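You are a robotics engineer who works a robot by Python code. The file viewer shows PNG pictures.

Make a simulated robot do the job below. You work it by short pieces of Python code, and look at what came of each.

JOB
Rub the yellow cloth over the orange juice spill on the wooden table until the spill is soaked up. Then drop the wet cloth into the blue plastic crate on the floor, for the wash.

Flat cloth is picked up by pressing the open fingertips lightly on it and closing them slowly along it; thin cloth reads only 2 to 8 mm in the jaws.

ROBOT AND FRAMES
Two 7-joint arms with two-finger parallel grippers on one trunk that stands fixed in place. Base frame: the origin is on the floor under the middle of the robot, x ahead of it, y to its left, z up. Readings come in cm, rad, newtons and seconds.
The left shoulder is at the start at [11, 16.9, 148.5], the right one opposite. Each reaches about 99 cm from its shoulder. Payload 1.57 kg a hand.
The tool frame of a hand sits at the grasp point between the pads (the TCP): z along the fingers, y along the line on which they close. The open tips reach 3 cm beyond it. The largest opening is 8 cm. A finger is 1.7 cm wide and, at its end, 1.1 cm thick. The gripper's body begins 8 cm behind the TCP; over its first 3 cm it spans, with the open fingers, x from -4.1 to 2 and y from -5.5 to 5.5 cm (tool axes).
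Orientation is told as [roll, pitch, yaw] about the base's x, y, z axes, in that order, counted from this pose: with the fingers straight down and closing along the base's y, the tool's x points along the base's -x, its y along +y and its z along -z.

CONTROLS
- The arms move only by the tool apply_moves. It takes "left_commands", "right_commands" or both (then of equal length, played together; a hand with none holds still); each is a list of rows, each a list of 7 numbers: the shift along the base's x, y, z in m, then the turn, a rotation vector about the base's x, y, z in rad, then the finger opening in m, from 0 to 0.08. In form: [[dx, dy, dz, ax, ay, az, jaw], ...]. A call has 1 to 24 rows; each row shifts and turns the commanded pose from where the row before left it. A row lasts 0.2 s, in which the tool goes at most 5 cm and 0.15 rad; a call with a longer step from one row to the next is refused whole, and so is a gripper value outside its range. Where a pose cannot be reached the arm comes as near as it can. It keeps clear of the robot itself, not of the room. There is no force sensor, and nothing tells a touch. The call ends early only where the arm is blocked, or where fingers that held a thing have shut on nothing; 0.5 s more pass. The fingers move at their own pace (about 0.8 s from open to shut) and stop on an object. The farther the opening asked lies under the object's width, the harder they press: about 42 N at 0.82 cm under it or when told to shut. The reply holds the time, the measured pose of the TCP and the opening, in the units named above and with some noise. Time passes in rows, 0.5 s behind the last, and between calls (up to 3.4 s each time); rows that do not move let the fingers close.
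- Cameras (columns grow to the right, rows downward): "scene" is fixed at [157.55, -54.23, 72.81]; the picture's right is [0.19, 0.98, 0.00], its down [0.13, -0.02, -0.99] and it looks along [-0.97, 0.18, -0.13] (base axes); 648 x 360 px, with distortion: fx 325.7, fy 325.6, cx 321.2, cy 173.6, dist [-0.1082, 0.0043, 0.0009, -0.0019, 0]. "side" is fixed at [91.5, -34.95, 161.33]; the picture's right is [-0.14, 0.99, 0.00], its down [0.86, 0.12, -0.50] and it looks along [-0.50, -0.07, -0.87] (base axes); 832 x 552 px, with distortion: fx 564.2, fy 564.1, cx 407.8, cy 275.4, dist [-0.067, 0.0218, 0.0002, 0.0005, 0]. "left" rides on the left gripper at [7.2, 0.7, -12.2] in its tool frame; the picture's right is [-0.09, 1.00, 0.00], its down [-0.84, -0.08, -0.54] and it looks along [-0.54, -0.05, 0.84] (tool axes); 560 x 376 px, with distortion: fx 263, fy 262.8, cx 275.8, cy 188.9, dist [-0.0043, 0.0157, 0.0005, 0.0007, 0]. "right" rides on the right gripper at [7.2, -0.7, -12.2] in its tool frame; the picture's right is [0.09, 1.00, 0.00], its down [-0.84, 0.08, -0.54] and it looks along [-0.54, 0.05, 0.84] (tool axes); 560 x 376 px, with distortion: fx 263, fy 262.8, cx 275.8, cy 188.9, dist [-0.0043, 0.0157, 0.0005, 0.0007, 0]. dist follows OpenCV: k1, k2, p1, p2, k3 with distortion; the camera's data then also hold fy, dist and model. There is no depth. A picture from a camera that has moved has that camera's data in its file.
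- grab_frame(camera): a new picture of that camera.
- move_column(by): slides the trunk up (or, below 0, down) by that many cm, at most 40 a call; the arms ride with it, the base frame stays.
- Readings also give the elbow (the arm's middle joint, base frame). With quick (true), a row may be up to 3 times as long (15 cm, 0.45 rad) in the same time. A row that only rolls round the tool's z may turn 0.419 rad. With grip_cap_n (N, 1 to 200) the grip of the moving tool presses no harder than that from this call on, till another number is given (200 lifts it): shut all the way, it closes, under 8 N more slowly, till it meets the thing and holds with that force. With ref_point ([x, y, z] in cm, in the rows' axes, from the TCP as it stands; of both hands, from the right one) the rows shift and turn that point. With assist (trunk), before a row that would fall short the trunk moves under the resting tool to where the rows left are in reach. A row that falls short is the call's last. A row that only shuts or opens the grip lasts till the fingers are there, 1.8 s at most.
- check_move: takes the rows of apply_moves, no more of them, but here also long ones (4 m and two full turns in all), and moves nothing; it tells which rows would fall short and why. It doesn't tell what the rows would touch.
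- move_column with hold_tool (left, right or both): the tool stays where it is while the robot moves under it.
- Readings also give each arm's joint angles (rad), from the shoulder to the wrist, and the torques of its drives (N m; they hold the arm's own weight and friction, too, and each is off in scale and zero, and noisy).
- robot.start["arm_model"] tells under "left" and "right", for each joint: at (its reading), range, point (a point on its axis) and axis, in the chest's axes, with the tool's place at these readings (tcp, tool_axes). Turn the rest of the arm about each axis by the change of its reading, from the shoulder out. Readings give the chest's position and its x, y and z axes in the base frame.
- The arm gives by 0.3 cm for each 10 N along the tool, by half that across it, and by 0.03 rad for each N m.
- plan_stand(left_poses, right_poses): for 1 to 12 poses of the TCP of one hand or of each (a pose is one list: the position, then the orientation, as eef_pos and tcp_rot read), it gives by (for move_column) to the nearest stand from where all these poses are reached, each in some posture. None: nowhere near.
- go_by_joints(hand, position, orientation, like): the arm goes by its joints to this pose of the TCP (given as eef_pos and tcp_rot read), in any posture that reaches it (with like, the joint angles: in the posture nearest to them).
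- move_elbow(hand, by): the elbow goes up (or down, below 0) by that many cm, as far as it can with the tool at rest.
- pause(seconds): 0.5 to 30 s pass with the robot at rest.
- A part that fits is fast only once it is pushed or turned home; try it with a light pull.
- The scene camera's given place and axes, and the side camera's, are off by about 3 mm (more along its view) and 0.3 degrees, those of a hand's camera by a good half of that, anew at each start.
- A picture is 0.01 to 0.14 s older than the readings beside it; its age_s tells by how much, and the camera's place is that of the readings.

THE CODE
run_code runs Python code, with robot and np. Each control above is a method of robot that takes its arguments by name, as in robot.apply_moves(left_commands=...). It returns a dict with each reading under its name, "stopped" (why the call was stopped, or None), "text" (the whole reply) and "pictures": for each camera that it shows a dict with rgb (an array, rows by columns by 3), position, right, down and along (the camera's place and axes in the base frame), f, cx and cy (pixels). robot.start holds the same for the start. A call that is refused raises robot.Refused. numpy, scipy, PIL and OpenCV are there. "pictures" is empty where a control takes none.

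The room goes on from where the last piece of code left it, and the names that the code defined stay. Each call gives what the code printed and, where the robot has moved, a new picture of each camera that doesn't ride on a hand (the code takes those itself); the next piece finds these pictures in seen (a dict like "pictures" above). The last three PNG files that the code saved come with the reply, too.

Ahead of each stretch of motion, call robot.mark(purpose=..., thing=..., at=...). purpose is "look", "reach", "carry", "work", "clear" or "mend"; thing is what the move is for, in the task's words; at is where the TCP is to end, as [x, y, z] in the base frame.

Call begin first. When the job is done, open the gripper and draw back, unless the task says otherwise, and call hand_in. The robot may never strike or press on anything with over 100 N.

Request:
begin()

```text
The code runs in /workdir/runs/start0.
t: 0.0
left_eef_pos: [60.91, -7.27, 97.78]
left_tcp_rot: [0.003, 0.001, -0.002]
left_grip_width: 8.0
left_joint angles: [0.194, 0.353, -0.461, 0.157, -0.419, -0.616, 0.538]
left_joint torques: [-1.27, 10.2, -3.39, 2.32, 0.12, 0.07, 0.17]
left_elbow: [43.78, 3.12, 123.01]
right_eef_pos: [39.74, -55.72, 99.53]
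right_tcp_rot: [0.002, 0.003, -0.001]
right_grip_width: 8.0
right_joint angles: [0.307, 0.206, 0.632, 0.312, 1.08, -0.688, -0.654]
right_joint torques: [0.24, 10.11, 6.33, 1.19, 0.11, 0.08, -0.04]
right_elbow: [24.04, -44.07, 121.67]
trunk travel left (down, up): [-79.9, 9.1]
chest position: [0.42, -0.23, 140.01]
chest axes: [[1.0, 0.0, -0.0026], [0.0, 1.0, 0.0014], [0.0026, -0.0014, 1.0]]
at 0 s; pictures: scene, side
```

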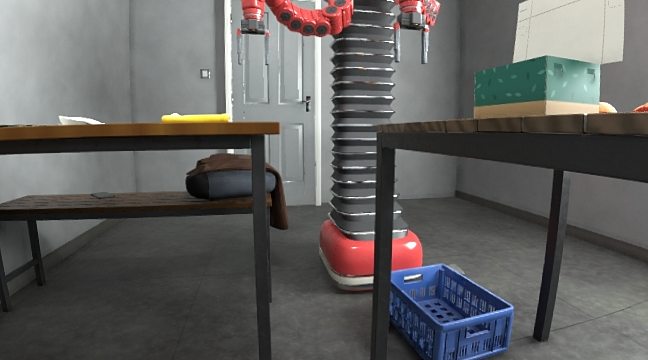

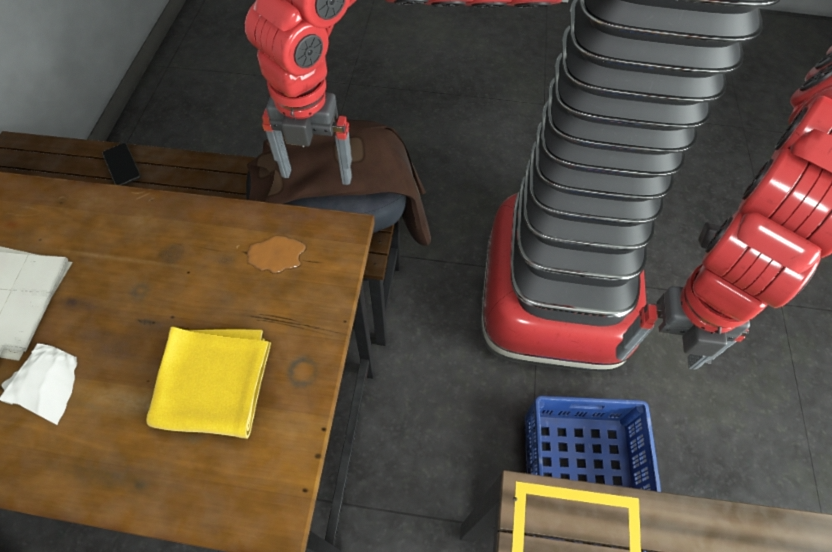

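```python
import numpy as np, cv2
from PIL import Image
print(robot.start.keys())
print(robot.start['arm_model'])
P={}
for c in ['scene','side','left','right']:
    r=robot.grab_frame(camera=c)
    p=r['pictures'][c]; P[c]=p
    print(c,{k:v for k,v in p.items() if k!='rgb'})
Image.fromarray(P['scene']['rgb']).resize((1944,1080),Image.LANCZOS).save('scene.png')
Image.fromarray(P['side']['rgb']).resize((1664,1104),Image.LANCZOS).save('side.png')
Image.fromarray(np.vstack([P['left']['rgb'],P['right']['rgb']])).resize((1120,1504),Image.LANCZOS).save('hands.png')
```

```text
dict_keys(['stopped', 'text', 't', 'left_eef_pos', 'left_tcp_rot', 'left_grip_width', 'left_joint angles', 'left_joint torques', 'left_elbow', 'right_eef_pos', 'right_tcp_rot', 'right_grip_width', 'right_joint angles', 'right_joint torques', 'right_elbow', 'trunk travel left (down, up)', 'chest position', 'chest axes', 'pictures', 'arm_model'])
{'left': {'at': [0.19426, 0.35238, -0.46007, 0.15778, -0.41923, -0.6154, 0.53739], 'range': [[-2.46091, 2.46091], [-0.41888, 0.64577], [-0.62832, 0.62832], [-0.29671, 0.64577], [-2.86234, 2.86234], [-0.68068, 0.68068], [-3.00197, 3.00197]], 'point': [[10.62, 17.14, 8.56], [16.27, 18.22, -9.72], [26.11, 17.54, -15.06], [43.47, 3.08, -16.92], [48.23, 0.25, -15.33], [60.28, -6.93, -20.41], [60.3, -6.94, -26.41]], 'axis': [[-0.0026, 0.0014, 1.0], [0.5792, -2.9435, 0.0056], [0.9599, 0.1922, 1.744], [-2.2561, -2.9101, 1.5625], [-0.8257, 0.4918, -0.2763], [-1.5348, -2.5777, -0.0017], [-0.004, 0.0017, 1.0]], 'slides': [False, False, False, False, False, False, False], 'tcp': [60.37, -6.96, -41.91], 'tool_axes': [[-1.0, -0.0003, -0.004], [-0.0003, 1.0, -0.0017], [0.004, -0.0017, -1.0]]}, 'right': {'at': [0.30788, 0.20543, 0.63163, 0.31276, 1.07984, -0.68679, -0.65485], 'range':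 [[-2.46091, 2.46091], [-0.41888, 0.64577], [-0.62832, 0.62832], [-0.29671, 0.64577], [-2.86234, 2.86234], [-0.68068, 0.68068], [-3.00197, 3.00197]], 'point': [[10.62, -16.73, 8.61], [13.98, -17.81, -10.8], [18.7, -22.89, -19.27], [23.95, -43.87, -18.33], [27.98, -46.95, -15.61], [39.18, -55.55, -18.57], [39.2, -55.56, -24.57]], 'axis': [[0.0026, -0.0014, -1.0], [-0.9089, -2.859, 0.0016], [-1.5521, 0.4928, -1.161], [-2.4754, -0.4811, 3.105], [0.6985, -0.5364, 0.4737], [-1.8261, -2.3802, -0.0026], [0.0035, -0.0016, -1.0]], 'slides': [False, False, False, False, False, False, False], 'tcp': [39.26, -55.58, -40.07], 'tool_axes': [[-1.0, -0.0004, -0.0035], [-0.0004, 1.0, -0.0016], [0.0035, -0.0016, -1.0]]}}
scene {'position': array([157.55, -54.23,  72.81]), 'right': array([0.1863, 0.9825, 0.    ]), 'down': array([ 0.1277, -0.0242, -0.9915]), 'along': array([-0.9742,  0.1848, -0.13  ]), 'f': 325.7, 'cx': 321.2, 'cy': 173.6, 'fy': 325.6, 'dist': array([-0.1082,  0.0043,  0.0009, -0.0019,  0.    ]), 'model': 'radial', 'age_s': 0.07}
side {'position': array([ 91.5 , -34.95, 161.33]), 'right': array([-0.1443,  0.9895,  0.    ]), 'down': array([ 0.8565,  0.1249, -0.5008]), 'along': array([-0.4955, -0.0723, -0.8656]), 'f': 564.2, 'cx': 407.8, 'cy': 275.4, 'fy': 564.1, 'dist': array([-0.067 ,  0.0218,  0.0002,  0.0005,  0.    ]), 'model': 'radial', 'age_s': 0.066}
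left {'position': array([ 53.92,  -6.56, 109.93]), 'right': array([0.0912, 0.9958, 0.002 ]), 'down': array([ 0.8388, -0.0779,  0.5388]), 'along': array([ 0.5367, -0.0475, -0.8424]), 'f': 263.0, 'cx': 275.8, 'cy': 188.9, 'fy': 262.8, 'dist': array([-0.0043,  0.0157,  0.0005,  0.0007,  0.    ]), 'model': 'radial', 'age_s': 0.038}
right {'position': array([ 32.55, -56.61, 111.69]), 'right': array([-0.0913,  0.9958,  0.0025]), 'down': array([0.8381, 0.0755, 0.5402]), 'along': array([ 0.5378,  0.0514, -0.8415]), 'f': 263.0, 'cx': 275.8, 'cy': 188.9, 'fy': 262.8, 'dist': array([-0.0043,  0.0157,  0.0005,  0.0007,  0.    ]), 'model': 'radial', 'age_s': 0.021}
at 4 s; pictures: scene.png, side.png, hands.png
```

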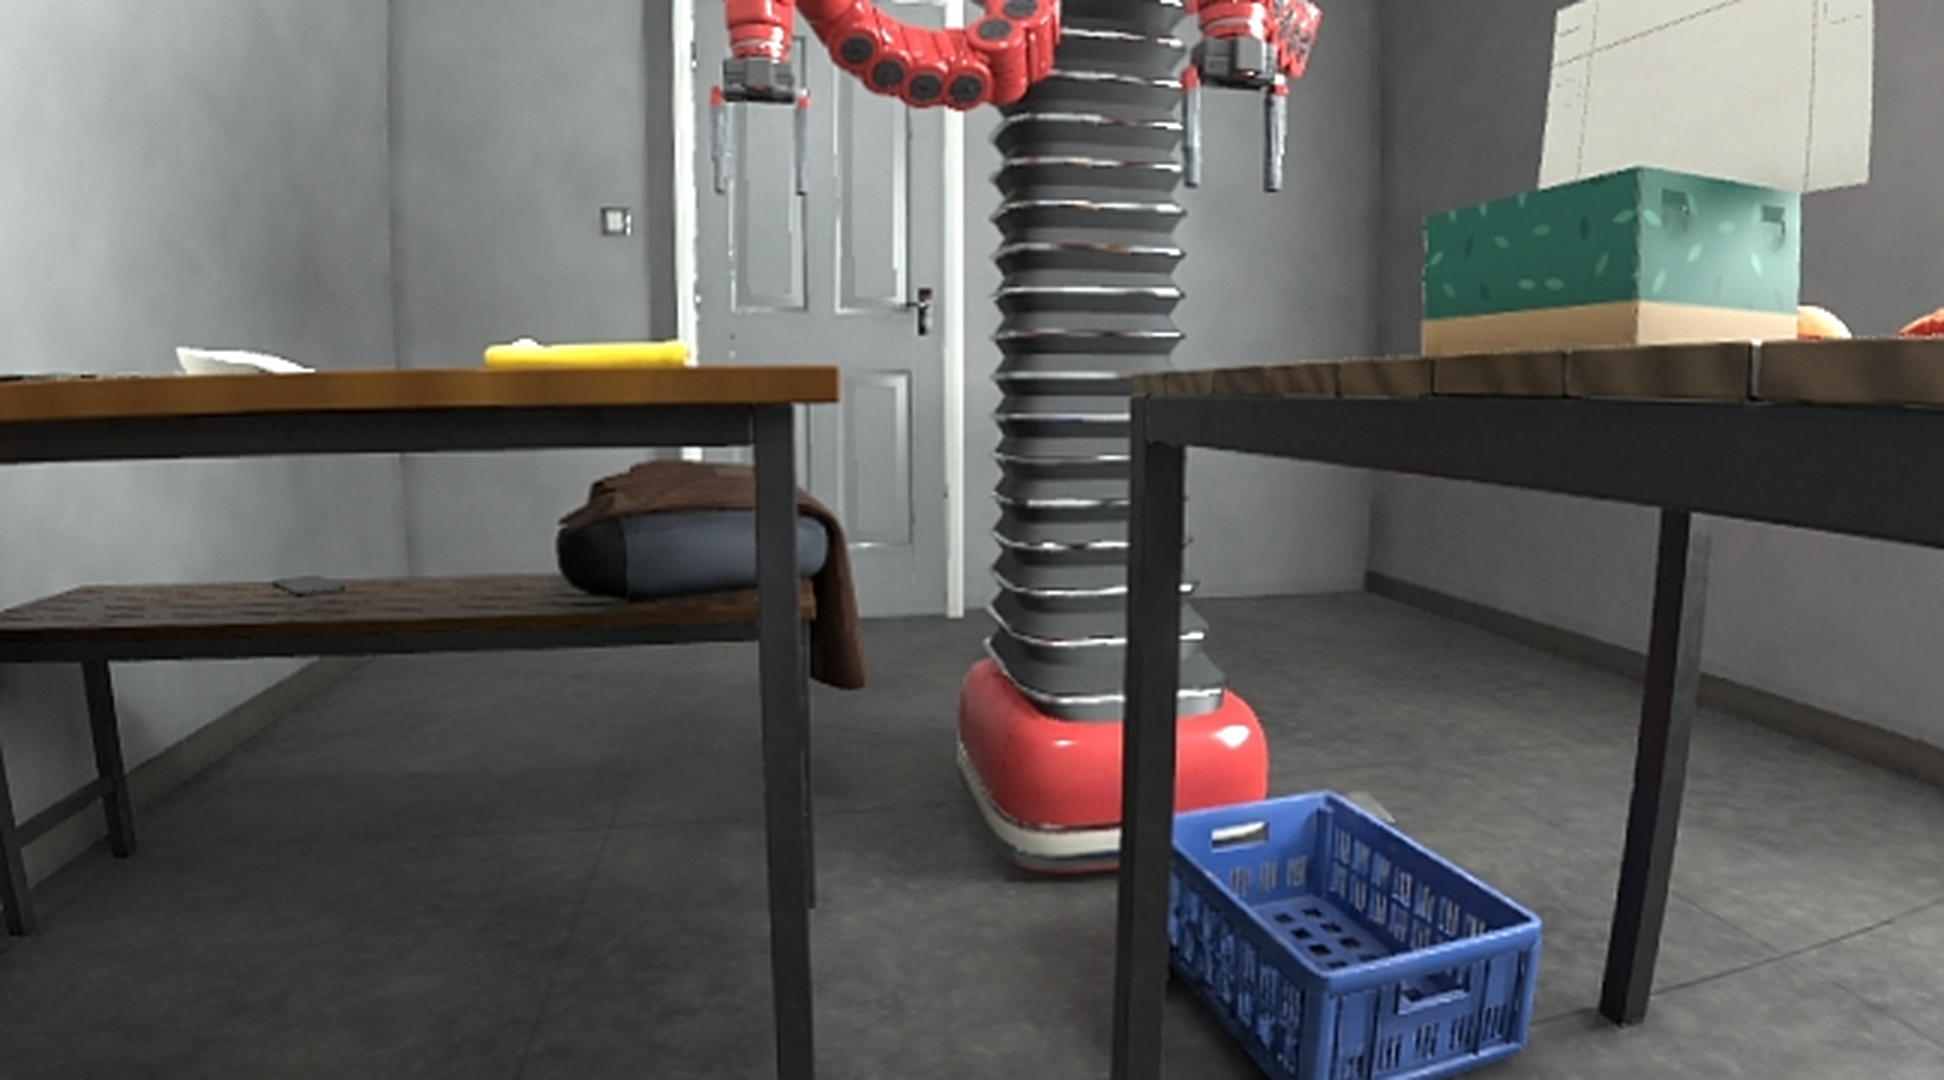

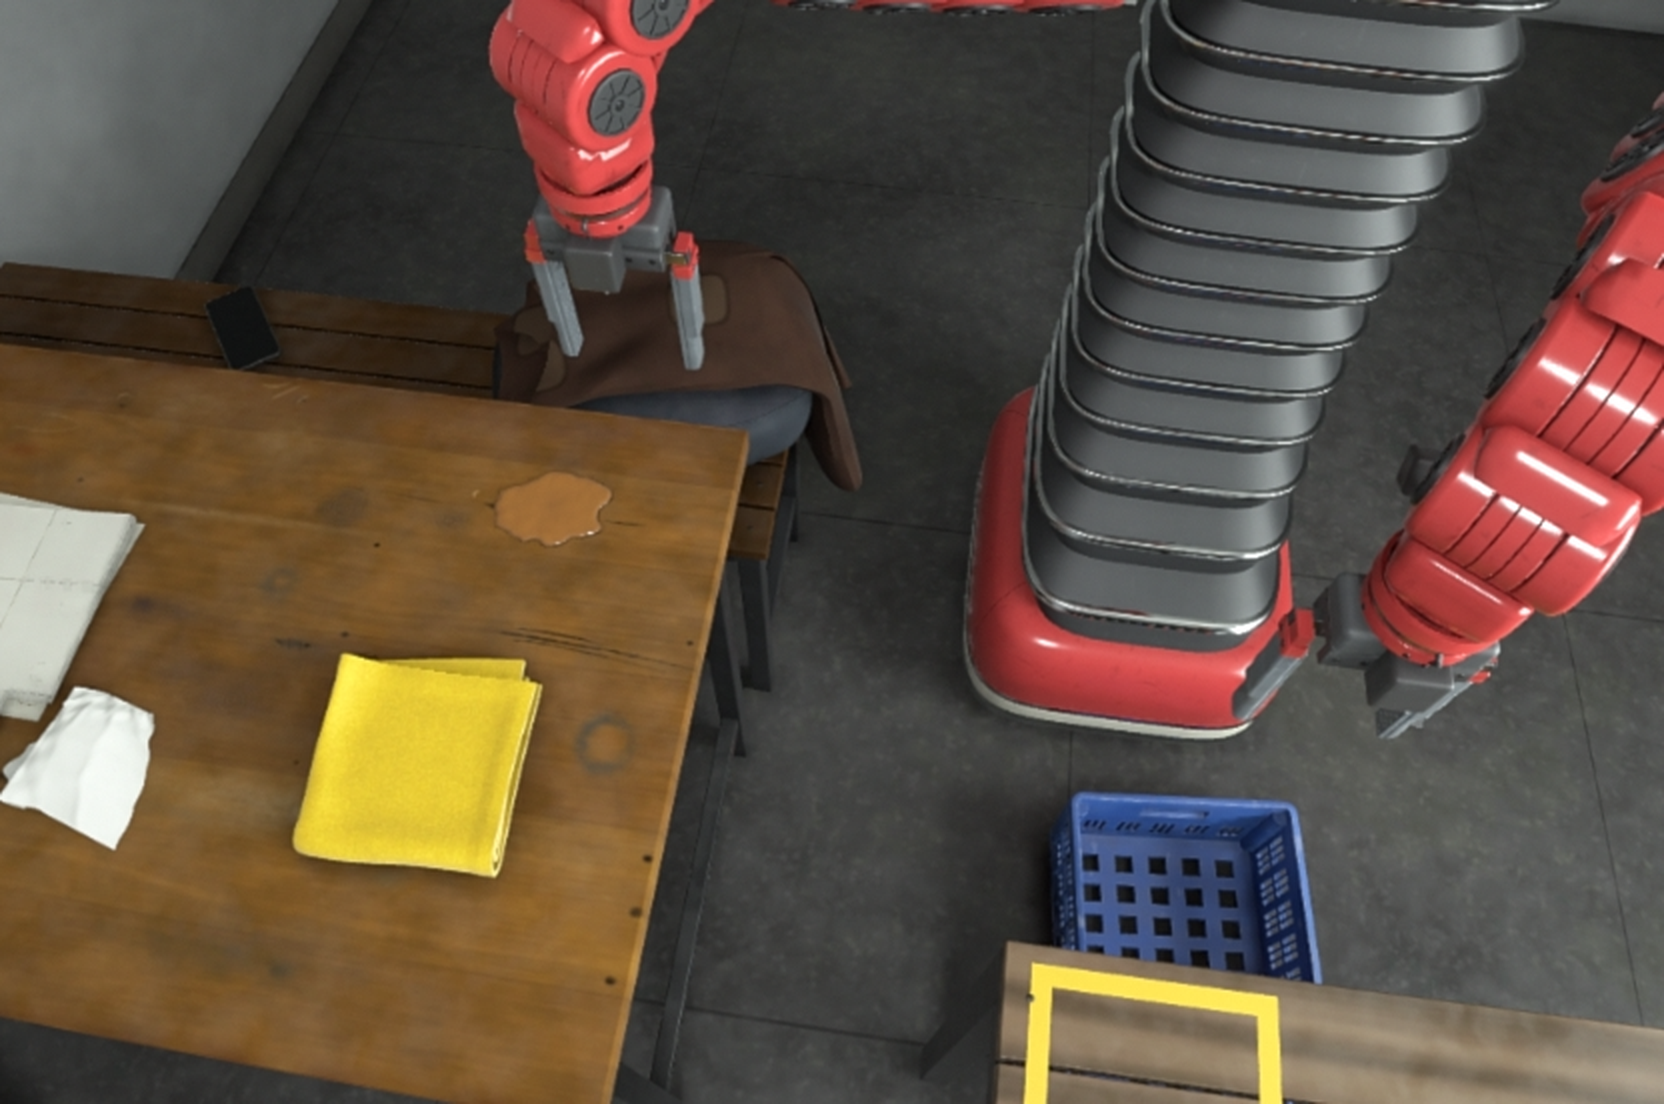

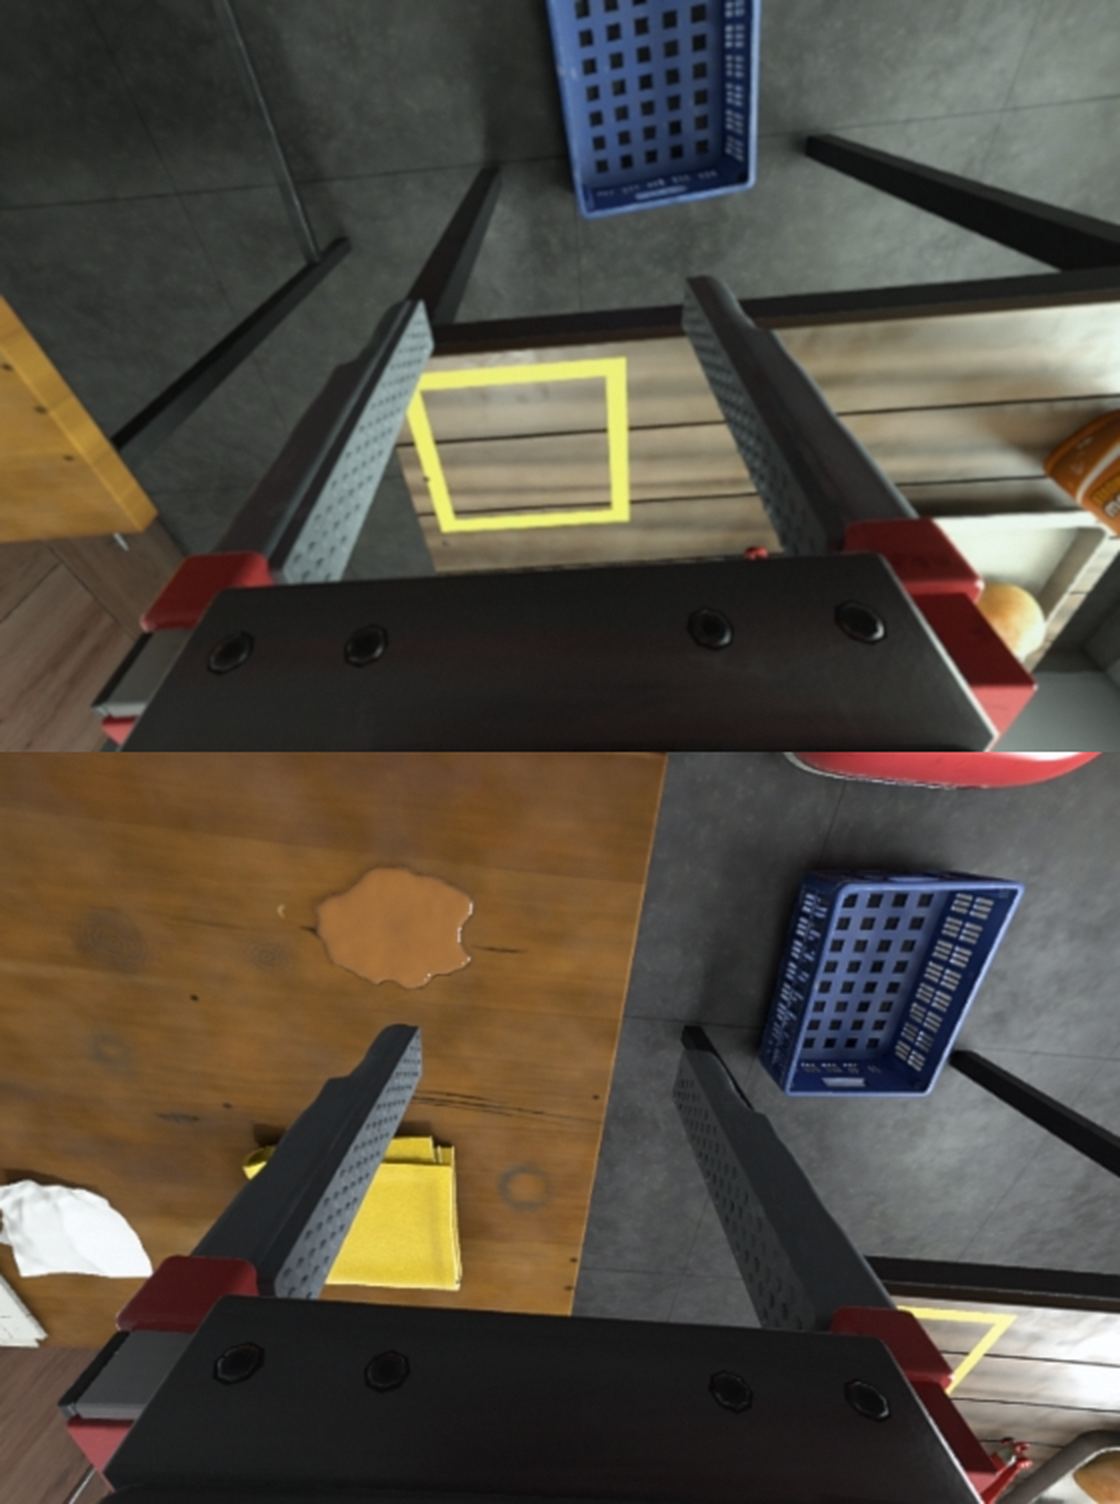

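```python
def ray(p,u,v):
    K=np.array([[p['f'],0,p['cx']],[0,p['fy'],p['cy']],[0,0,1]])
    x,y=cv2.undistortPoints(np.array([[[u,v]]],float),K,np.array(p['dist']),None,None,None,) [0,0] if False else cv2.undistortPointsIter(np.array([[[u,v]]],float),K,np.array(p['dist'],float),None,None,(3,100,1e-9))[0,0]
    d=x*np.array(p['right'])+y*np.array(p['down'])+np.array(p['along'])
    return np.array(p['position'],float),d/np.linalg.norm(d)
def onz(p,u,v,z):
    o,d=ray(p,u,v); return o+d*(z-o[2])/d[2]
def tri(*obs):
    A=np.zeros((3,3));b=np.zeros(3);R=[]
    for p,u,v in obs:
        o,d=ray(p,u,v);M=np.eye(3)-np.outer(d,d);A+=M;b+=M@o;R.append((o,M))
    X=np.linalg.solve(A,b)
    return X.round(2),[round(float(np.linalg.norm(M@(X-o))),2) for o,M in R]
def proj(p,X):
    X=np.atleast_2d(np.array(X,float))-np.array(p['position'])
    c=np.stack([X@np.array(p[k]) for k in ['right','down','along']],1)
    K=np.array([[p['f'],0,p['cx']],[0,p['fy'],p['cy']],[0,0,1]])
    return cv2.projectPoints(c,np.zeros(3),np.zeros(3),K,np.array(p['dist'],float))[0][:,0]
def crop(p,box,s,name=None,grid=10):
    x0,y0,x1,y1=box
    im=np.array(Image.fromarray(p['rgb'][y0:y1,x0:x1]).resize(((x1-x0)*s,(y1-y0)*s),Image.BICUBIC)).copy()
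    if grid:
        for x in range((x0//grid+1)*grid,x1,grid):
            X=int((x-x0+.5)*s);cv2.line(im,(X,0),(X,8),(0,255,255),1)
            if x%(2*grid)==0: cv2.putText(im,str(x),(X-14,22),0,.45,(0,255,255),1)
        for y in range((y0//grid+1)*grid,y1,grid):
            Y=int((y-y0+.5)*s);cv2.line(im,(0,Y),(8,Y),(0,255,255),1)
            if y%(2*grid)==0: cv2.putText(im,str(y),(10,Y+4),0,.45,(0,255,255),1)
    if name: Image.fromarray(im).save(name)
    return im
S,C,L,Rr=P['side'],P['scene'],P['left'],P['right']
h=lambda u,v:((u+.5)/2-.5,(v+.5)/2-.5)
hr=lambda u,v:((u+.5)/2-.5,(v-752+.5)/2-.5)
t3=lambda u,v:((u+.5)/3-.5,(v+.5)/3-.5)
for n,a,b in [('dot',(376,545),(194,997)),('dot2',(344,633),(228,1105)),('nail',(689,643),(596,1097)),('ring',(604,744),(524,1187)),('nail2',(647,858),(573,1260)),('cloth c',(524,660),(432,1137)),('cloth c2',(496,876),(460,1289)),('spill',(556,545),(417,988))]:
    print(n,tri((S,*h(*a)),(Rr,*hr(*b))))
print('crate near left(+y)',tri((S,*h(1294,803)),(Rr,*hr(1023,884)),(C,*t3(1332,792))))
print('crate near -y',tri((S,*h(1074,794)),(Rr,*hr(843,884))))
print('crate far +y',tri((L,*h(755,189)),(Rr,*hr(931,1094)),(C,*t3(1541,919))))
print('crate far -y',tri((L,*h(584,219)),(Rr,*hr(785,1095)),(C,*t3(1323,982))))
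print('tape',tri((S,*h(1278,996)),(L,*h(626,358))),tri((S,*h(1278,996)),(Rr,*hr(1016,1315))))
print('table2 corner',tri((S,*h(1008,941)),(C,*t3(1131,376))))
crop(S,(130,300,300,460),6,'a.png');crop(C,(140,100,300,145),10,'b.png');crop(Rr,(100,40,330,290),5,'c.png')
```

```text
dot (array([ 47.13, -81.12,  74.85]), [0.21, 0.21])
dot2 (array([ 56.  , -80.84,  74.96]), [0.25, 0.25])
nail (array([ 52.51, -51.33,  75.14]), [0.15, 0.15])
ring (array([ 62.3 , -56.42,  74.92]), [0.11, 0.11])
nail2 (array([ 70.89, -51.01,  75.07]), [0.07, 0.07])
cloth c (array([ 56.66, -64.23,  76.42]), [0.22, 0.22])
cloth c2 (array([ 74.32, -61.78,  76.54]), [0.02, 0.02])
spill (array([ 44.9 , -65.  ,  75.21]), [0.08, 0.08])
crate near left(+y) (array([38.27, 21.87, 16.36]), [0.75, 0.29, 0.58])
crate near -y (array([40.8 , -8.01, 17.6 ]), [0.06, 0.06])
crate far +y (array([77.59, 25.7 , 16.9 ]), [0.67, 0.24, 0.5])
crate far -y (array([80.6 , -3.49, 16.18]), [0.36, 0.06, 0.31])
tape (array([74.53, -3.06, 75.27]), [0.36, 0.36]) (array([74.49, -3.49, 75.21]), [0.1, 0.1])
table2 corner (array([ 73.04, -23.02,  74.47]), [0.16, 0.16])
at 4 s; pictures: a.png, b.png, c.png
```

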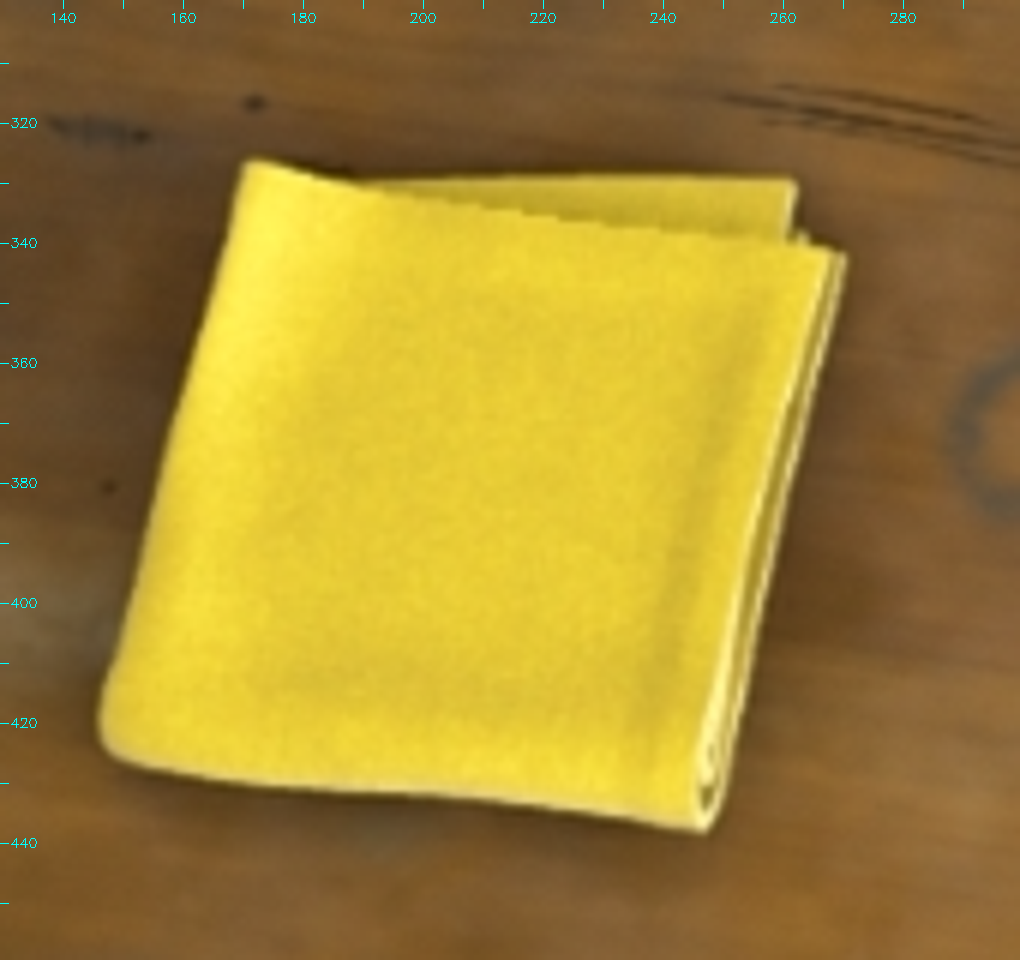

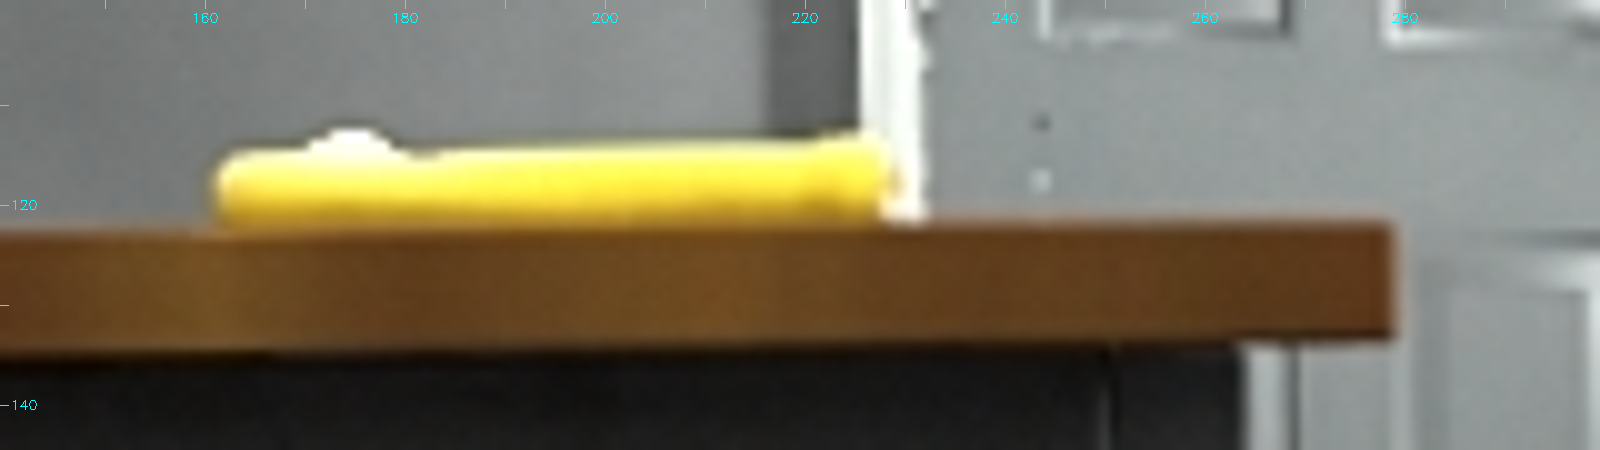

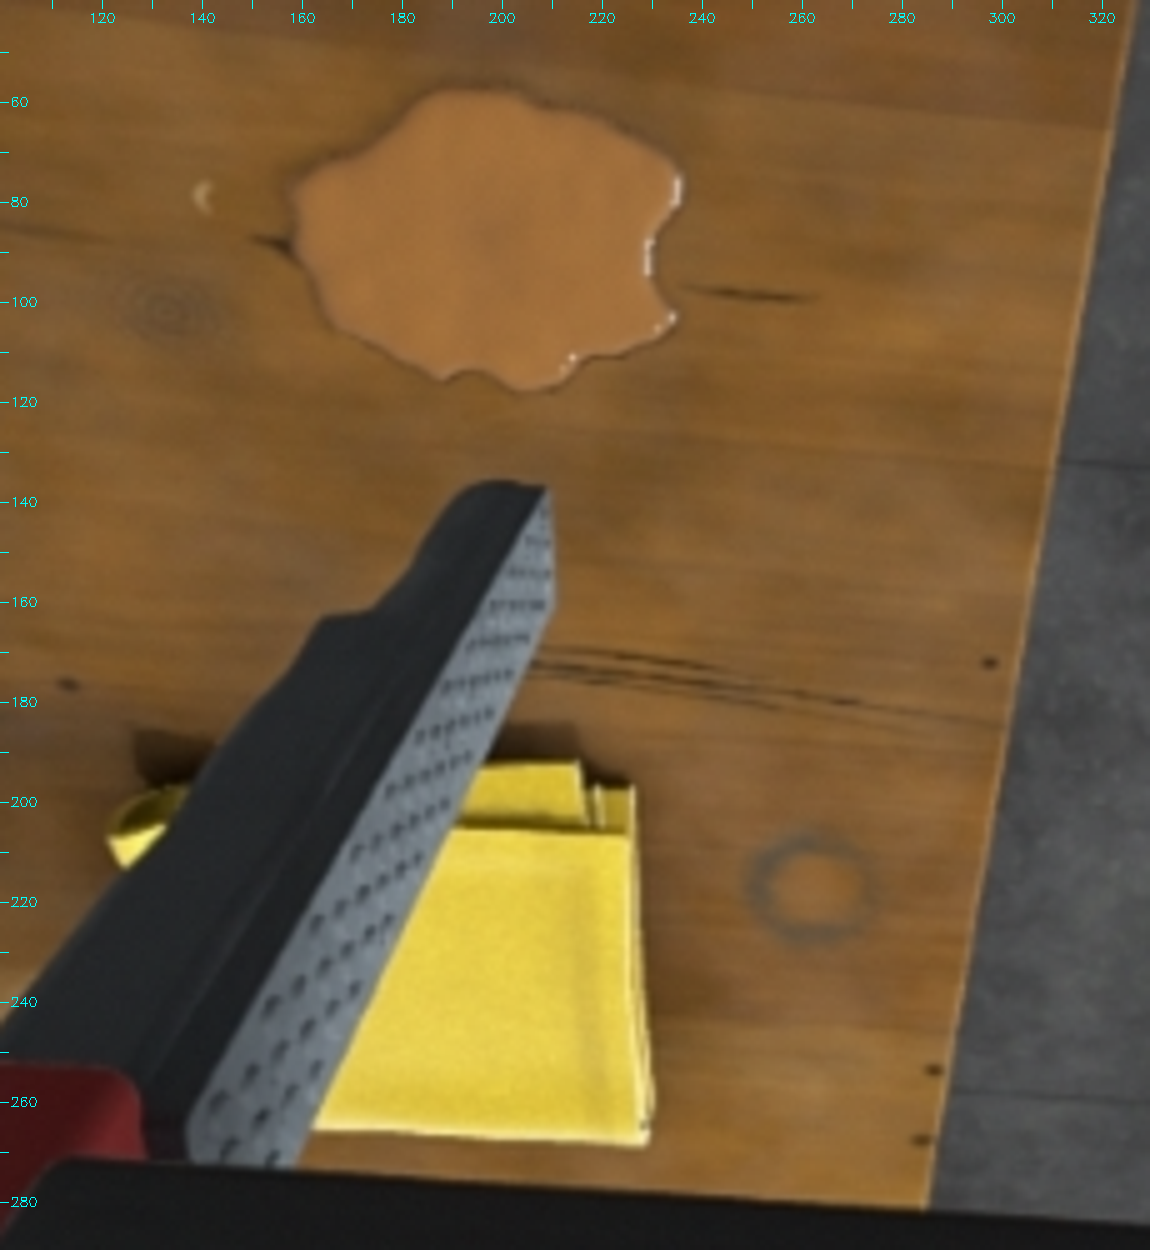

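```python
for uv in [(171,326),(270,342),(247,437),(146,424),(208,382)]:
    print('cloth',onz(S,*uv,77).round(1))
for uv in [(158,78),(162,95),(188,115),(207,118),(235,103),(235,76),(195,57),(197,87)]:
    print('spill',onz(Rr,*uv,75).round(1))
for uv in [(747,432),(0,345),(612,1100),(0,1020),(153,714),(115,848),(143,524)]:
    print('table',onz(S,*h(*uv),75).round(1))
def onx(p,u,v,x):
    o,d=ray(p,u,v); return o+d*(x-o[0])/d[0]
print(onx(C,200,114,73),onx(C,224,112.5,73),onx(C,175,112.3,59),onx(C,279,121.5,90),onx(C,200,122,90))
for uv in [(1008,941),(1660,1030),(995,1100)]:
    print('table2',onz(S,*h(*uv),75).round(1))
import inspect
print([m for m in dir(robot) if not m.startswith('_')])
for yaw in [0,-0.4,-0.8,-1.57,1.57]:
    print(yaw, robot.plan_stand(right_poses=[[66,-70.5,78.3,0,0,yaw],[66,-70.5,95,0,0,yaw],[40,-65.5,79,0,0,yaw],[36,-65.5,79,0,0,yaw],[40,-65.5,100,0,0,yaw]])['text'])
for z in [100,80,60,50,40]:
    print(z, robot.plan_stand(right_poses=[[55,8,z,0,0,0]])['text'])
```

```text
cloth [ 58.5 -79.5  77. ]
cloth [ 58.8 -62.3  77. ]
cloth [ 74.3 -61.8  77. ]
cloth [ 74.8 -77.7  77. ]
cloth [ 66.9 -70.3  77. ]
spill [ 40.3 -71.2  75. ]
spill [ 42.4 -71.   75. ]
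spill [ 44.8 -67.8  75. ]
spill [ 45.  -65.1  75. ]
spill [ 42.6 -61.2  75. ]
spill [ 39.1 -61.2  75. ]
spill [ 37.3 -66.3  75. ]
spill [ 40.9 -66.3  75. ]
table [ 30.2 -50.5  75. ]
table [  29.9 -128.6   75. ]
table [ 88.  -49.9  75. ]
table [ 90.2 -95.8  75. ]
table [ 65.6 -94.6  75. ]
table [ 76.7 -92.8  75. ]
table [  48.1 -103.7   75. ]
[ 73.         -68.68389782  77.16080495] [ 73.         -62.83939195  77.50798666] [ 59.         -78.08197062  78.41956704] [ 90.         -50.19231473  74.75861223] [ 90.         -65.82889138  74.71264665]
table2 [ 73.1 -23.2  75. ]
table2 [73.2 24.8 75. ]
table2 [ 84.1 -23.4  75. ]
['Refused', 'start']
0 by: None
-0.4 by: None
-0.8 by: None
-1.57 by: None
1.57 by: None
100 by: None
80 by: 0.0
60 by: -20.0
50 by: -30.0
40 by: -40.0
at 8 s; pictures: scene, side
```

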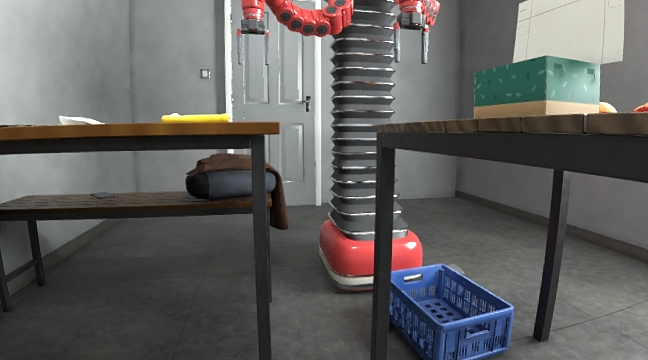

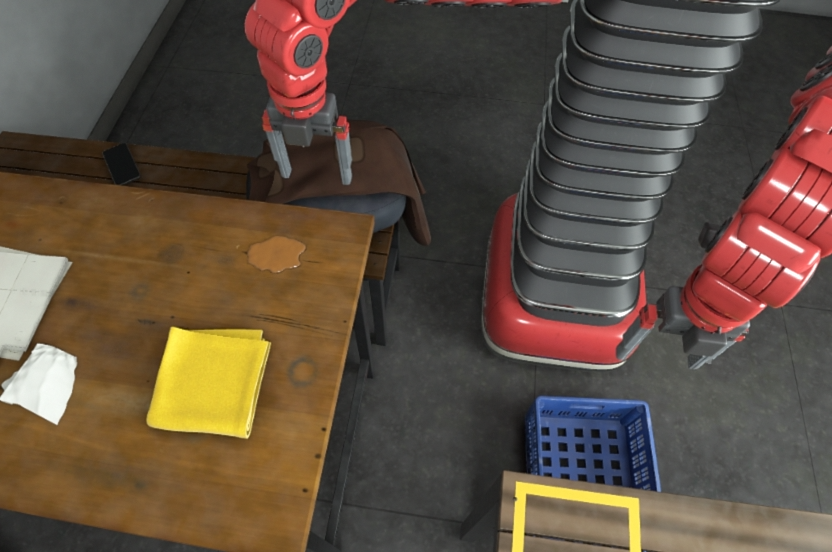

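```python
def ps(poses,hand='right'):
    r=robot.plan_stand(**{hand+'_poses':poses}); return r.get('by')
for pos in [[66,-70.5,78.3],[66,-70.5,85],[66,-70.5,95],[63,-68,78.3],[61,-66,78.3],[41,-66,79],[36,-66,79],[41,-66,90],[41,-66,100]]:
    print(pos,[ps([pos+[0,0,y]]) for y in [0,-0.8]])
from scipy.spatial.transform import Rotation as Rot
from scipy.optimize import least_squares
AM=robot.start['arm_model']
def fk(q,hand='right',pts=False):
    m=AM[hand];R=np.eye(3);t=np.zeros(3);PP=[]
    for i in range(7):
        a=np.array(m['axis'][i]);p=np.array(m['point'][i])
        PP.append(R@p+t)
        Ri=Rot.from_rotvec(a*(q[i]-m['at'][i])).as_matrix()
        t=R@(p-Ri@p)+t;R=R@Ri
    X=R@np.array(m['tcp'])+t;T=R@np.array(m['tool_axes']).T
    return (X,T,np.array(PP)) if pts else (X,T)
r=robot.check_move(right_commands=[[.263,-.148,-.13,0,0,0,.08],[0,0,-.08,0,0,0,.08]]);print(r['text'])
```

```text
[66, -70.5, 78.3] [None, None]
[66, -70.5, 85] [None, None]
[66, -70.5, 95] [None, None]
[63, -68, 78.3] [None, None]
[61, -66, 78.3] [None, None]
[41, -66, 79] [-30.0, -30.0]
[36, -66, 79] [-20.0, -20.0]
[41, -66, 90] [-20.0, -20.0]
[41, -66, 100] [-10.0, -10.0]
right hand would fall short: row 1, 2 (row 1: the arm can't take that pose from this posture; short by 19.6 cm and 0.0 rad; no clear posture reaches the last pose from here; with assist the robot looks for a place from which the rows are in reach)
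at 14 s; pictures: scene, side
```

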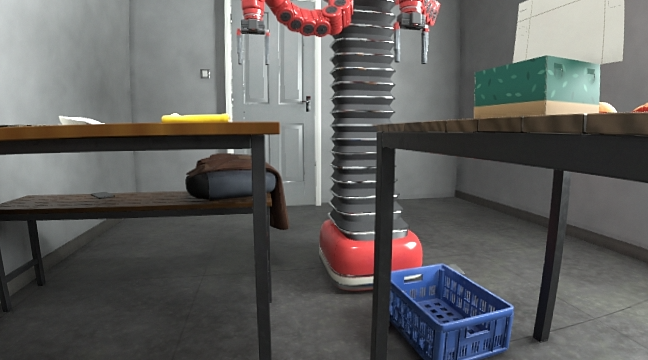

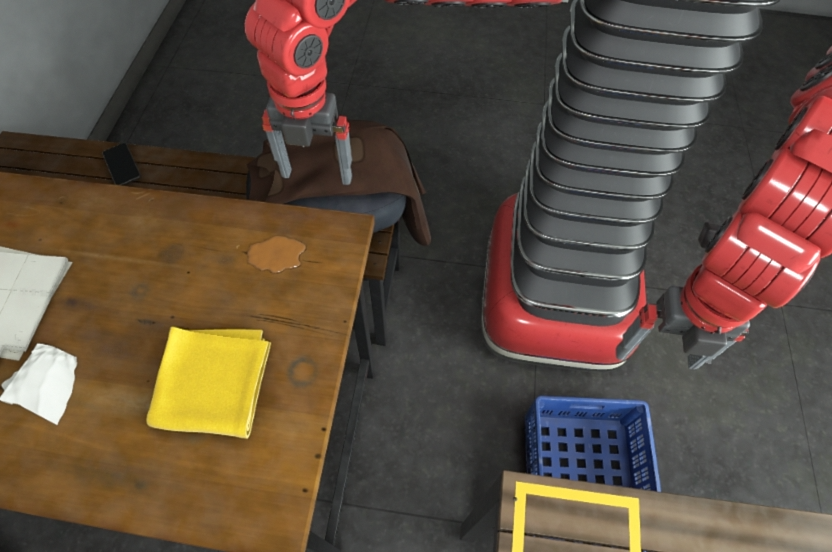

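```python
for pos in [[66.5,-70.3,78.3],[64,-68,78.3],[62,-66.5,78.3]]:
  for yaw in [0,-0.77,-1.57]:
    print(pos,yaw,[(p,ps([pos+[0,-p,yaw]])) for p in [0.15,0.3,0.45,0.6,0.75]])
```

```text
[66.5, -70.3, 78.3] 0 [(0.15, None), (0.3, None), (0.45, None), (0.6, None), (0.75, None)]
[66.5, -70.3, 78.3] -0.77 [(0.15, None), (0.3, None), (0.45, None), (0.6, None), (0.75, -50.0)]
[66.5, -70.3, 78.3] -1.57 [(0.15, None), (0.3, None), (0.45, None), (0.6, None), (0.75, None)]
[64, -68, 78.3] 0 [(0.15, None), (0.3, None), (0.45, None), (0.6, None), (0.75, None)]
[64, -68, 78.3] -0.77 [(0.15, None), (0.3, None), (0.45, None), (0.6, -50.0), (0.75, -40.0)]
[64, -68, 78.3] -1.57 [(0.15, None), (0.3, None), (0.45, None), (0.6, None), (0.75, None)]
[62, -66.5, 78.3] 0 [(0.15, None), (0.3, None), (0.45, None), (0.6, -40.0), (0.75, -50.0)]
[62, -66.5, 78.3] -0.77 [(0.15, None), (0.3, None), (0.45, -50.0), (0.6, -40.0), (0.75, -30.0)]
[62, -66.5, 78.3] -1.57 [(0.15, None), (0.3, None), (0.45, None), (0.6, -40.0), (0.75, -50.0)]
at 22 s; pictures: scene, side
```

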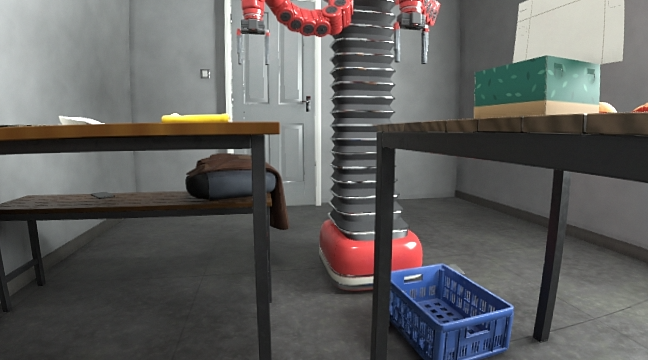

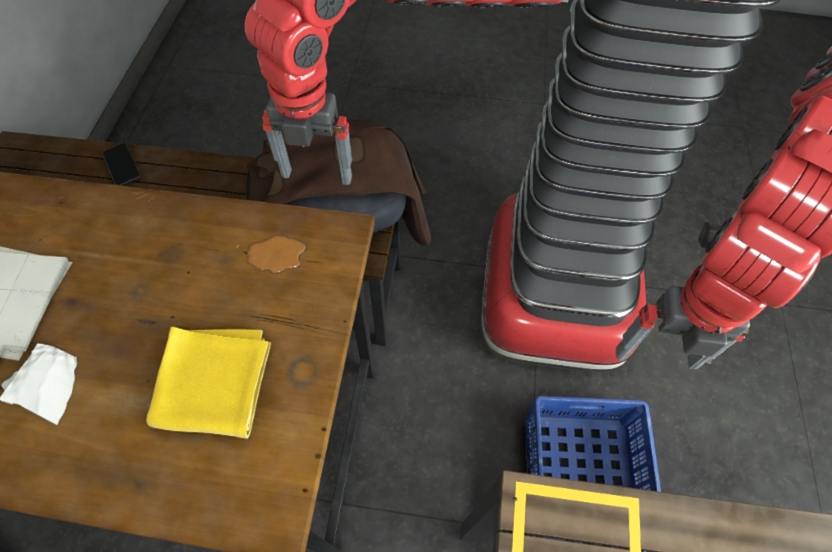

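```python
T0=np.diag([-1.,1,-1])
def Rtool(rpy): return Rot.from_euler('xyz',rpy).as_matrix()@T0
chest0=np.array(robot.start['chest position'])
def ik(pos,rpy,dz,q0=None,hand='right',w=0.02):
    m=AM[hand];rg=np.array(m['range'])
    if q0 is None:q0=np.array(m['at'])
    q0=np.clip(q0,rg[:,0]+1e-3,rg[:,1]-1e-3)
    Rt=Rtool(rpy);pt=np.array(pos)-chest0-[0,0,dz]
    def f(q):
        X,T=fk(q,hand)
        return np.r_[X-pt,30*Rot.from_matrix(T@Rt.T).as_rotvec(),w*(q-q0)]
    s=least_squares(f,q0,bounds=(rg[:,0],rg[:,1]))
    return s.x,np.linalg.norm(s.fun[:6])
for p in [0,0.15,0.3,0.45,0.6]:
    print(p,[(dz,round(ik([65.5,-69.5,78.3],[0,-p,-.77],dz)[1],1)) for dz in [-20,-30,-35,-40,-45,-50,-60]])
```

```text
0 [(-20, np.float64(18.1)), (-30, np.float64(17.4)), (-35, np.float64(17.5)), (-40, np.float64(18.0)), (-45, np.float64(18.7)), (-50, np.float64(19.7)), (-60, np.float64(22.6))]
0.15 [(-20, np.float64(15.8)), (-30, np.float64(14.9)), (-35, np.float64(15.0)), (-40, np.float64(15.4)), (-45, np.float64(16.1)), (-50, np.float64(17.1)), (-60, np.float64(19.9))]
0.3 [(-20, np.float64(13.5)), (-30, np.float64(12.5)), (-35, np.float64(12.5)), (-40, np.float64(12.9)), (-45, np.float64(13.6)), (-50, np.float64(14.5)), (-60, np.float64(17.3))]
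0.45 [(-20, np.float64(11.5)), (-30, np.float64(10.2)), (-35, np.float64(10.2)), (-40, np.float64(10.5)), (-45, np.float64(11.1)), (-50, np.float64(12.0)), (-60, np.float64(14.8))]
0.6 [(-20, np.float64(9.7)), (-30, np.float64(8.1)), (-35, np.float64(8.0)), (-40, np.float64(8.2)), (-45, np.float64(8.7)), (-50, np.float64(9.6)), (-60, np.float64(12.3))]
at 22 s; pictures: none, as the robot has not moved
```

```python
# chain along local -z; sub joints
def chain(q,Ls,hand):
    s=1 if hand=='left' else -1
    axes=[np.array([0,0,s*1.]),np.array([0,-1.,0]),np.array([s*1.,0,0]),np.array([0,-1.,0]),np.array([0,0,s*1.]),np.array([0,-1.,0]),np.array([0,0,s*1.])]
    n=[1,3,2,4,1,3,1]
    s1,a,s2,b,s3,c,s4,s5,e,s6,s7=Ls
    ln=[s1,a,a,s2,b,s3,c,c,c,s4,s5,e,e,s6,s7]
    R=Rot.from_rotvec([-0.0014,-0.0026,0]).as_matrix();p=np.array(AM[hand]['point'][0]);pts=[];mp=[];ax=[];k=0
    for i in range(7):
        g=[]
        ax.append(R@axes[i]*n[i])
        Ri=Rot.from_rotvec(axes[i]*q[i]).as_matrix()
        for j in range(n[i]):
            g.append(p);pts.append(p);R=R@Ri;p=p-R[:,2]*ln[k];k+=1
        mp.append(np.mean(g,0))
    return p,R@T0,np.array(pts),np.array(mp),np.array(ax)
def res(Ls):
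    o=[]
    for hd in ['left','right']:
        p,T,pts,mp,ax=chain(AM[hd]['at'],Ls,hd)
        o+=list((mp-np.array(AM[hd]['point'])).ravel())+list(p-AM[hd]['tcp'])
    return np.r_[o,1e-3*(Ls-5)]
s=least_squares(res,np.ones(11)*5);LS=s.x;print(LS.round(2),np.abs(s.fun).max())
for hd in ['left','right']:
    p,T,pts,mp,ax=chain(AM[hd]['at'],LS,hd);print(np.abs(ax-AM[hd]['axis']).max(),T.round(3))
def fk(q,hand='right'):
    p,T,*_=chain(q,LS,hand);return p,T
for p in [0,0.15,0.3,0.45,0.6,.75]:
    print(p,[(dz,float(round(ik([64,-68,78.3],[0,-p,-.77],dz,q0=[.77,.5,0,0,0,-.3,0])[1],1))) for dz in [-30,-35,-40,-45,-50,-60]])
```

```text
[ 7.3   8.    3.4   7.96  1.02  9.36 -1.6   7.3   4.36  4.88 15.5 ] 5.379631644331418
0.0004914224222529243 [[-1.    -0.     0.004]
 [-0.     1.    -0.002]
 [-0.004 -0.002 -1.   ]]
0.0006904852939763617 [[-1.    -0.001  0.004]
 [-0.001  1.    -0.002]
 [-0.004 -0.002 -1.   ]]
0 [(-30, 7.9), (-35, 7.8), (-40, 8.0), (-45, 8.5), (-50, 9.3), (-60, 12.3)]
0.15 [(-30, 5.2), (-35, 5.1), (-40, 5.2), (-45, 5.7), (-50, 6.5), (-60, 9.5)]
0.3 [(-30, 2.6), (-35, 2.4), (-40, 2.5), (-45, 2.9), (-50, 3.7), (-60, 6.7)]
0.45 [(-30, 0.1), (-35, 0.0), (-40, 0.0), (-45, 0.3), (-50, 1.0), (-60, 4.0)]
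0.6 [(-30, 0.0), (-35, 0.0), (-40, 0.0), (-45, 0.0), (-50, 0.0), (-60, 1.2)]
0.75 [(-30, 0.0), (-35, 0.0), (-40, 0.0), (-45, 0.0), (-50, 0.0), (-60, 0.0)]
at 22 s; pictures: none, as the robot has not moved
```

```python
print(res(LS)[:48].reshape(-1,3).round(1))
def chain(q,Ls,hand):
    s=1 if hand=='left' else -1
    axes=[np.array([0,0,s*1.]),np.array([0,-1.,0]),np.array([s*1.,0,0]),np.array([0,-1.,0]),np.array([0,0,s*1.]),np.array([0,-1.,0]),np.array([0,0,s*1.])]
    n=[1,3,2,4,1,3,1]
    s1,a,s2,b,s3,c,s4,s5,e,s6,s7,ox,oy=Ls
    ln=[s1,a,a,s2,b,s3,c,c,c,s4,s5,e,e,s6,s7]
    R=Rot.from_rotvec([-0.0014,-0.0026,0]).as_matrix();p=np.array(AM[hand]['point'][0]);pts=[];mp=[];ax=[];k=0
    for i in range(7):
        g=[]
        ax.append(R@axes[i]*n[i])
        Ri=Rot.from_rotvec(axes[i]*q[i]).as_matrix()
        for j in range(n[i]):
            g.append(p);pts.append(p);R=R@Ri;p=p-R[:,2]*ln[k]
            if k==0:p=p+R[:,0]*ox+R[:,1]*oy*s
            k+=1
        mp.append(np.mean(g,0))
    return p,R@T0,np.array(pts),np.array(mp),np.array(ax)
s=least_squares(res,np.ones(13)*5);LS=s.x;print(LS.round(2),np.abs(s.fun).max())
print(res(LS)[:48].reshape(-1,3).round(1))
```

```text
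[[ 0.   0.   0. ]
 [-2.1 -0.4  4. ]
 [-1.3  0.5 -0.7]
 [-3.8  4.4 -1.7]
 [ 1.2 -0.4 -3.2]
 [-1.7  1.4  1.8]
 [ 0.9 -0.2  0.1]
 [ 0.9 -0.2  0.1]
 [ 0.   0.   0. ]
 [-1.3  0.4  4.5]
 [-0.5  1.3  0. ]
 [-1.   5.4 -2.7]
 [-0.3 -2.7 -3.4]
 [-3.4 -0.3  1.3]
 [-0.8 -2.3 -0.1]
 [-0.8 -2.3 -0.1]]
[21.17 -3.28  9.77  7.91  7.81  6.1   0.42  6.91  4.79  4.87 15.5   6.46
 -0.82] 3.21498211791787
[[ 0.   0.   0. ]
 [-0.5 -0.9  0. ]
 [-0.4 -0.1  1.5]
 [-2.1  2.2 -1.2]
 [ 0.7 -0.6 -2.3]
 [-2.2  1.1  2.3]
 [ 0.6 -0.6  0.4]
 [ 0.6 -0.6  0.4]
 [ 0.   0.   0. ]
 [ 2.2  0.1  1.4]
 [ 2.9  1.1  2.4]
 [ 0.3  3.2 -2.4]
 [ 0.4 -1.8 -3.1]
 [-2.7  0.6  1.3]
 [ 0.1 -1.6 -0.3]
 [ 0.1 -1.6 -0.3]]
at 22 s; pictures: none, as the robot has not moved
```

```python
def chain(q,Ls,hand):
    s=1 if hand=='left' else -1
    axes=[np.array([0,0,s*1.]),np.array([0,-1.,0]),np.array([s*1.,0,0]),np.array([0,-1.,0]),np.array([0,0,s*1.]),np.array([0,-1.,0]),np.array([0,0,s*1.])]
    n=[1,3,2,4,1,3,1]
    s1,a,s2,b,s3,c,s4,s5,e,s6,s7=Ls
    ln=[s1,a,a,s2,b,s3,c,c,c,s4,s5,e,e,s6,s7]
    R=Rot.from_rotvec([-0.0014,-0.0026,0]).as_matrix();p=np.array(AM[hand]['point'][0]);pts=[];mp=[];ax=[];k=0
    for i in range(7):
        ax.append(R@axes[i]*n[i])
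        Ri=cv2.Rodrigues(axes[i]*q[i])[0]
        for j in range(n[i]):
            g=p;pts.append(p);R=R@Ri;p=p-R[:,2]*ln[k];k+=1
        mp.append(g)
    return p,R@T0,np.array(pts),np.array(mp),np.array(ax)
s=least_squares(res,np.ones(11)*5);LS=s.x;print(LS.round(2),np.abs(s.fun).max(),LS.sum())
for pos in [[64,-68,78.3],[65,-69,78.2]]:
  for p in [0,0.15,0.3,0.45,0.6,.75]:
    print(p,[(dz,float(round(ik(pos,[0,-p,-.77],dz,q0=[.77,.5,0,0,0,-.3,0])[1],1))) for dz in [-20,-25,-30,-35,-40,-45,-50,-60]])
```

```text
[ 8.51  5.75  5.75  5.77  5.75  5.76  5.76  5.45  5.76  6.   15.5 ] 0.010500138031464145 75.75621656008089
0 [(-20, 9.8), (-25, 9.2), (-30, 8.9), (-35, 8.8), (-40, 9.1), (-45, 9.7), (-50, 10.5), (-60, 13.4)]
0.15 [(-20, 7.1), (-25, 6.4), (-30, 6.1), (-35, 6.0), (-40, 6.2), (-45, 6.8), (-50, 7.6), (-60, 10.5)]
0.3 [(-20, 4.6), (-25, 3.8), (-30, 3.3), (-35, 3.2), (-40, 3.4), (-45, 3.9), (-50, 4.7), (-60, 7.6)]
0.45 [(-20, 2.1), (-25, 1.2), (-30, 0.7), (-35, 0.5), (-40, 0.6), (-45, 1.1), (-50, 1.8), (-60, 4.7)]
0.6 [(-20, 0.0), (-25, 0.0), (-30, 0.0), (-35, 0.0), (-40, 0.0), (-45, 0.0), (-50, 0.0), (-60, 1.8)]
0.75 [(-20, 0.0), (-25, 0.0), (-30, 0.0), (-35, 0.0), (-40, 0.0), (-45, 0.0), (-50, 0.0), (-60, 0.0)]
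0 [(-20, 10.9), (-25, 10.3), (-30, 10.0), (-35, 9.9), (-40, 10.2), (-45, 10.7), (-50, 11.5), (-60, 14.3)]
0.15 [(-20, 8.3), (-25, 7.6), (-30, 7.2), (-35, 7.1), (-40, 7.3), (-45, 7.8), (-50, 8.6), (-60, 11.4)]
0.3 [(-20, 5.7), (-25, 4.9), (-30, 4.5), (-35, 4.3), (-40, 4.5), (-45, 5.0), (-50, 5.7), (-60, 8.5)]
0.45 [(-20, 3.3), (-25, 2.4), (-30, 1.8), (-35, 1.6), (-40, 1.7), (-45, 2.1), (-50, 2.9), (-60, 5.6)]
0.6 [(-20, 1.2), (-25, 0.1), (-30, 0.0), (-35, 0.0), (-40, 0.0), (-45, 0.0), (-50, 0.1), (-60, 2.7)]
0.75 [(-20, 0.0), (-25, 0.0), (-30, 0.0), (-35, 0.0), (-40, 0.0), (-45, 0.0), (-50, 0.0), (-60, 0.0)]
at 22 s; pictures: none, as the robot has not moved
```

```python
st=robot.start
def row_to(p0,r0,p1,r1,j):
    dr=(Rot.from_euler('xyz',r1)*Rot.from_euler('xyz',r0).inv()).as_rotvec()
    return [float(x) for x in np.r_[(np.array(p1)-p0)/100,dr,j]]
p0=np.array(st['right_eef_pos']);r0=st['right_tcp_rot']
for lean in [0.55,0.62,0.7]:
  for dz in [-30,-35,-40,-45]:
    mid=np.array([54,-62,99.5]);r1=[0,-lean,-.77]
    r=robot.check_move(right_commands=[row_to(p0,r0,mid,r1,.08),row_to(mid,r1,[64,-68,78.2-dz],r1,.08)])
    print(lean,dz,r['text'])
print(r.keys())
```

```text
0.55 -30 every row is in reach
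0.55 -35 every row is in reach
0.55 -40 every row is in reach
0.55 -45 every row is in reach
0.62 -30 every row is in reach
0.62 -35 every row is in reach
0.62 -40 every row is in reach
0.62 -45 every row is in reach
0.7 -30 every row is in reach
0.7 -35 every row is in reach
0.7 -40 every row is in reach
0.7 -45 every row is in reach
dict_keys(['stopped', 'text', 'every row is in reach', 'pictures'])
at 27 s; pictures: scene, side
```

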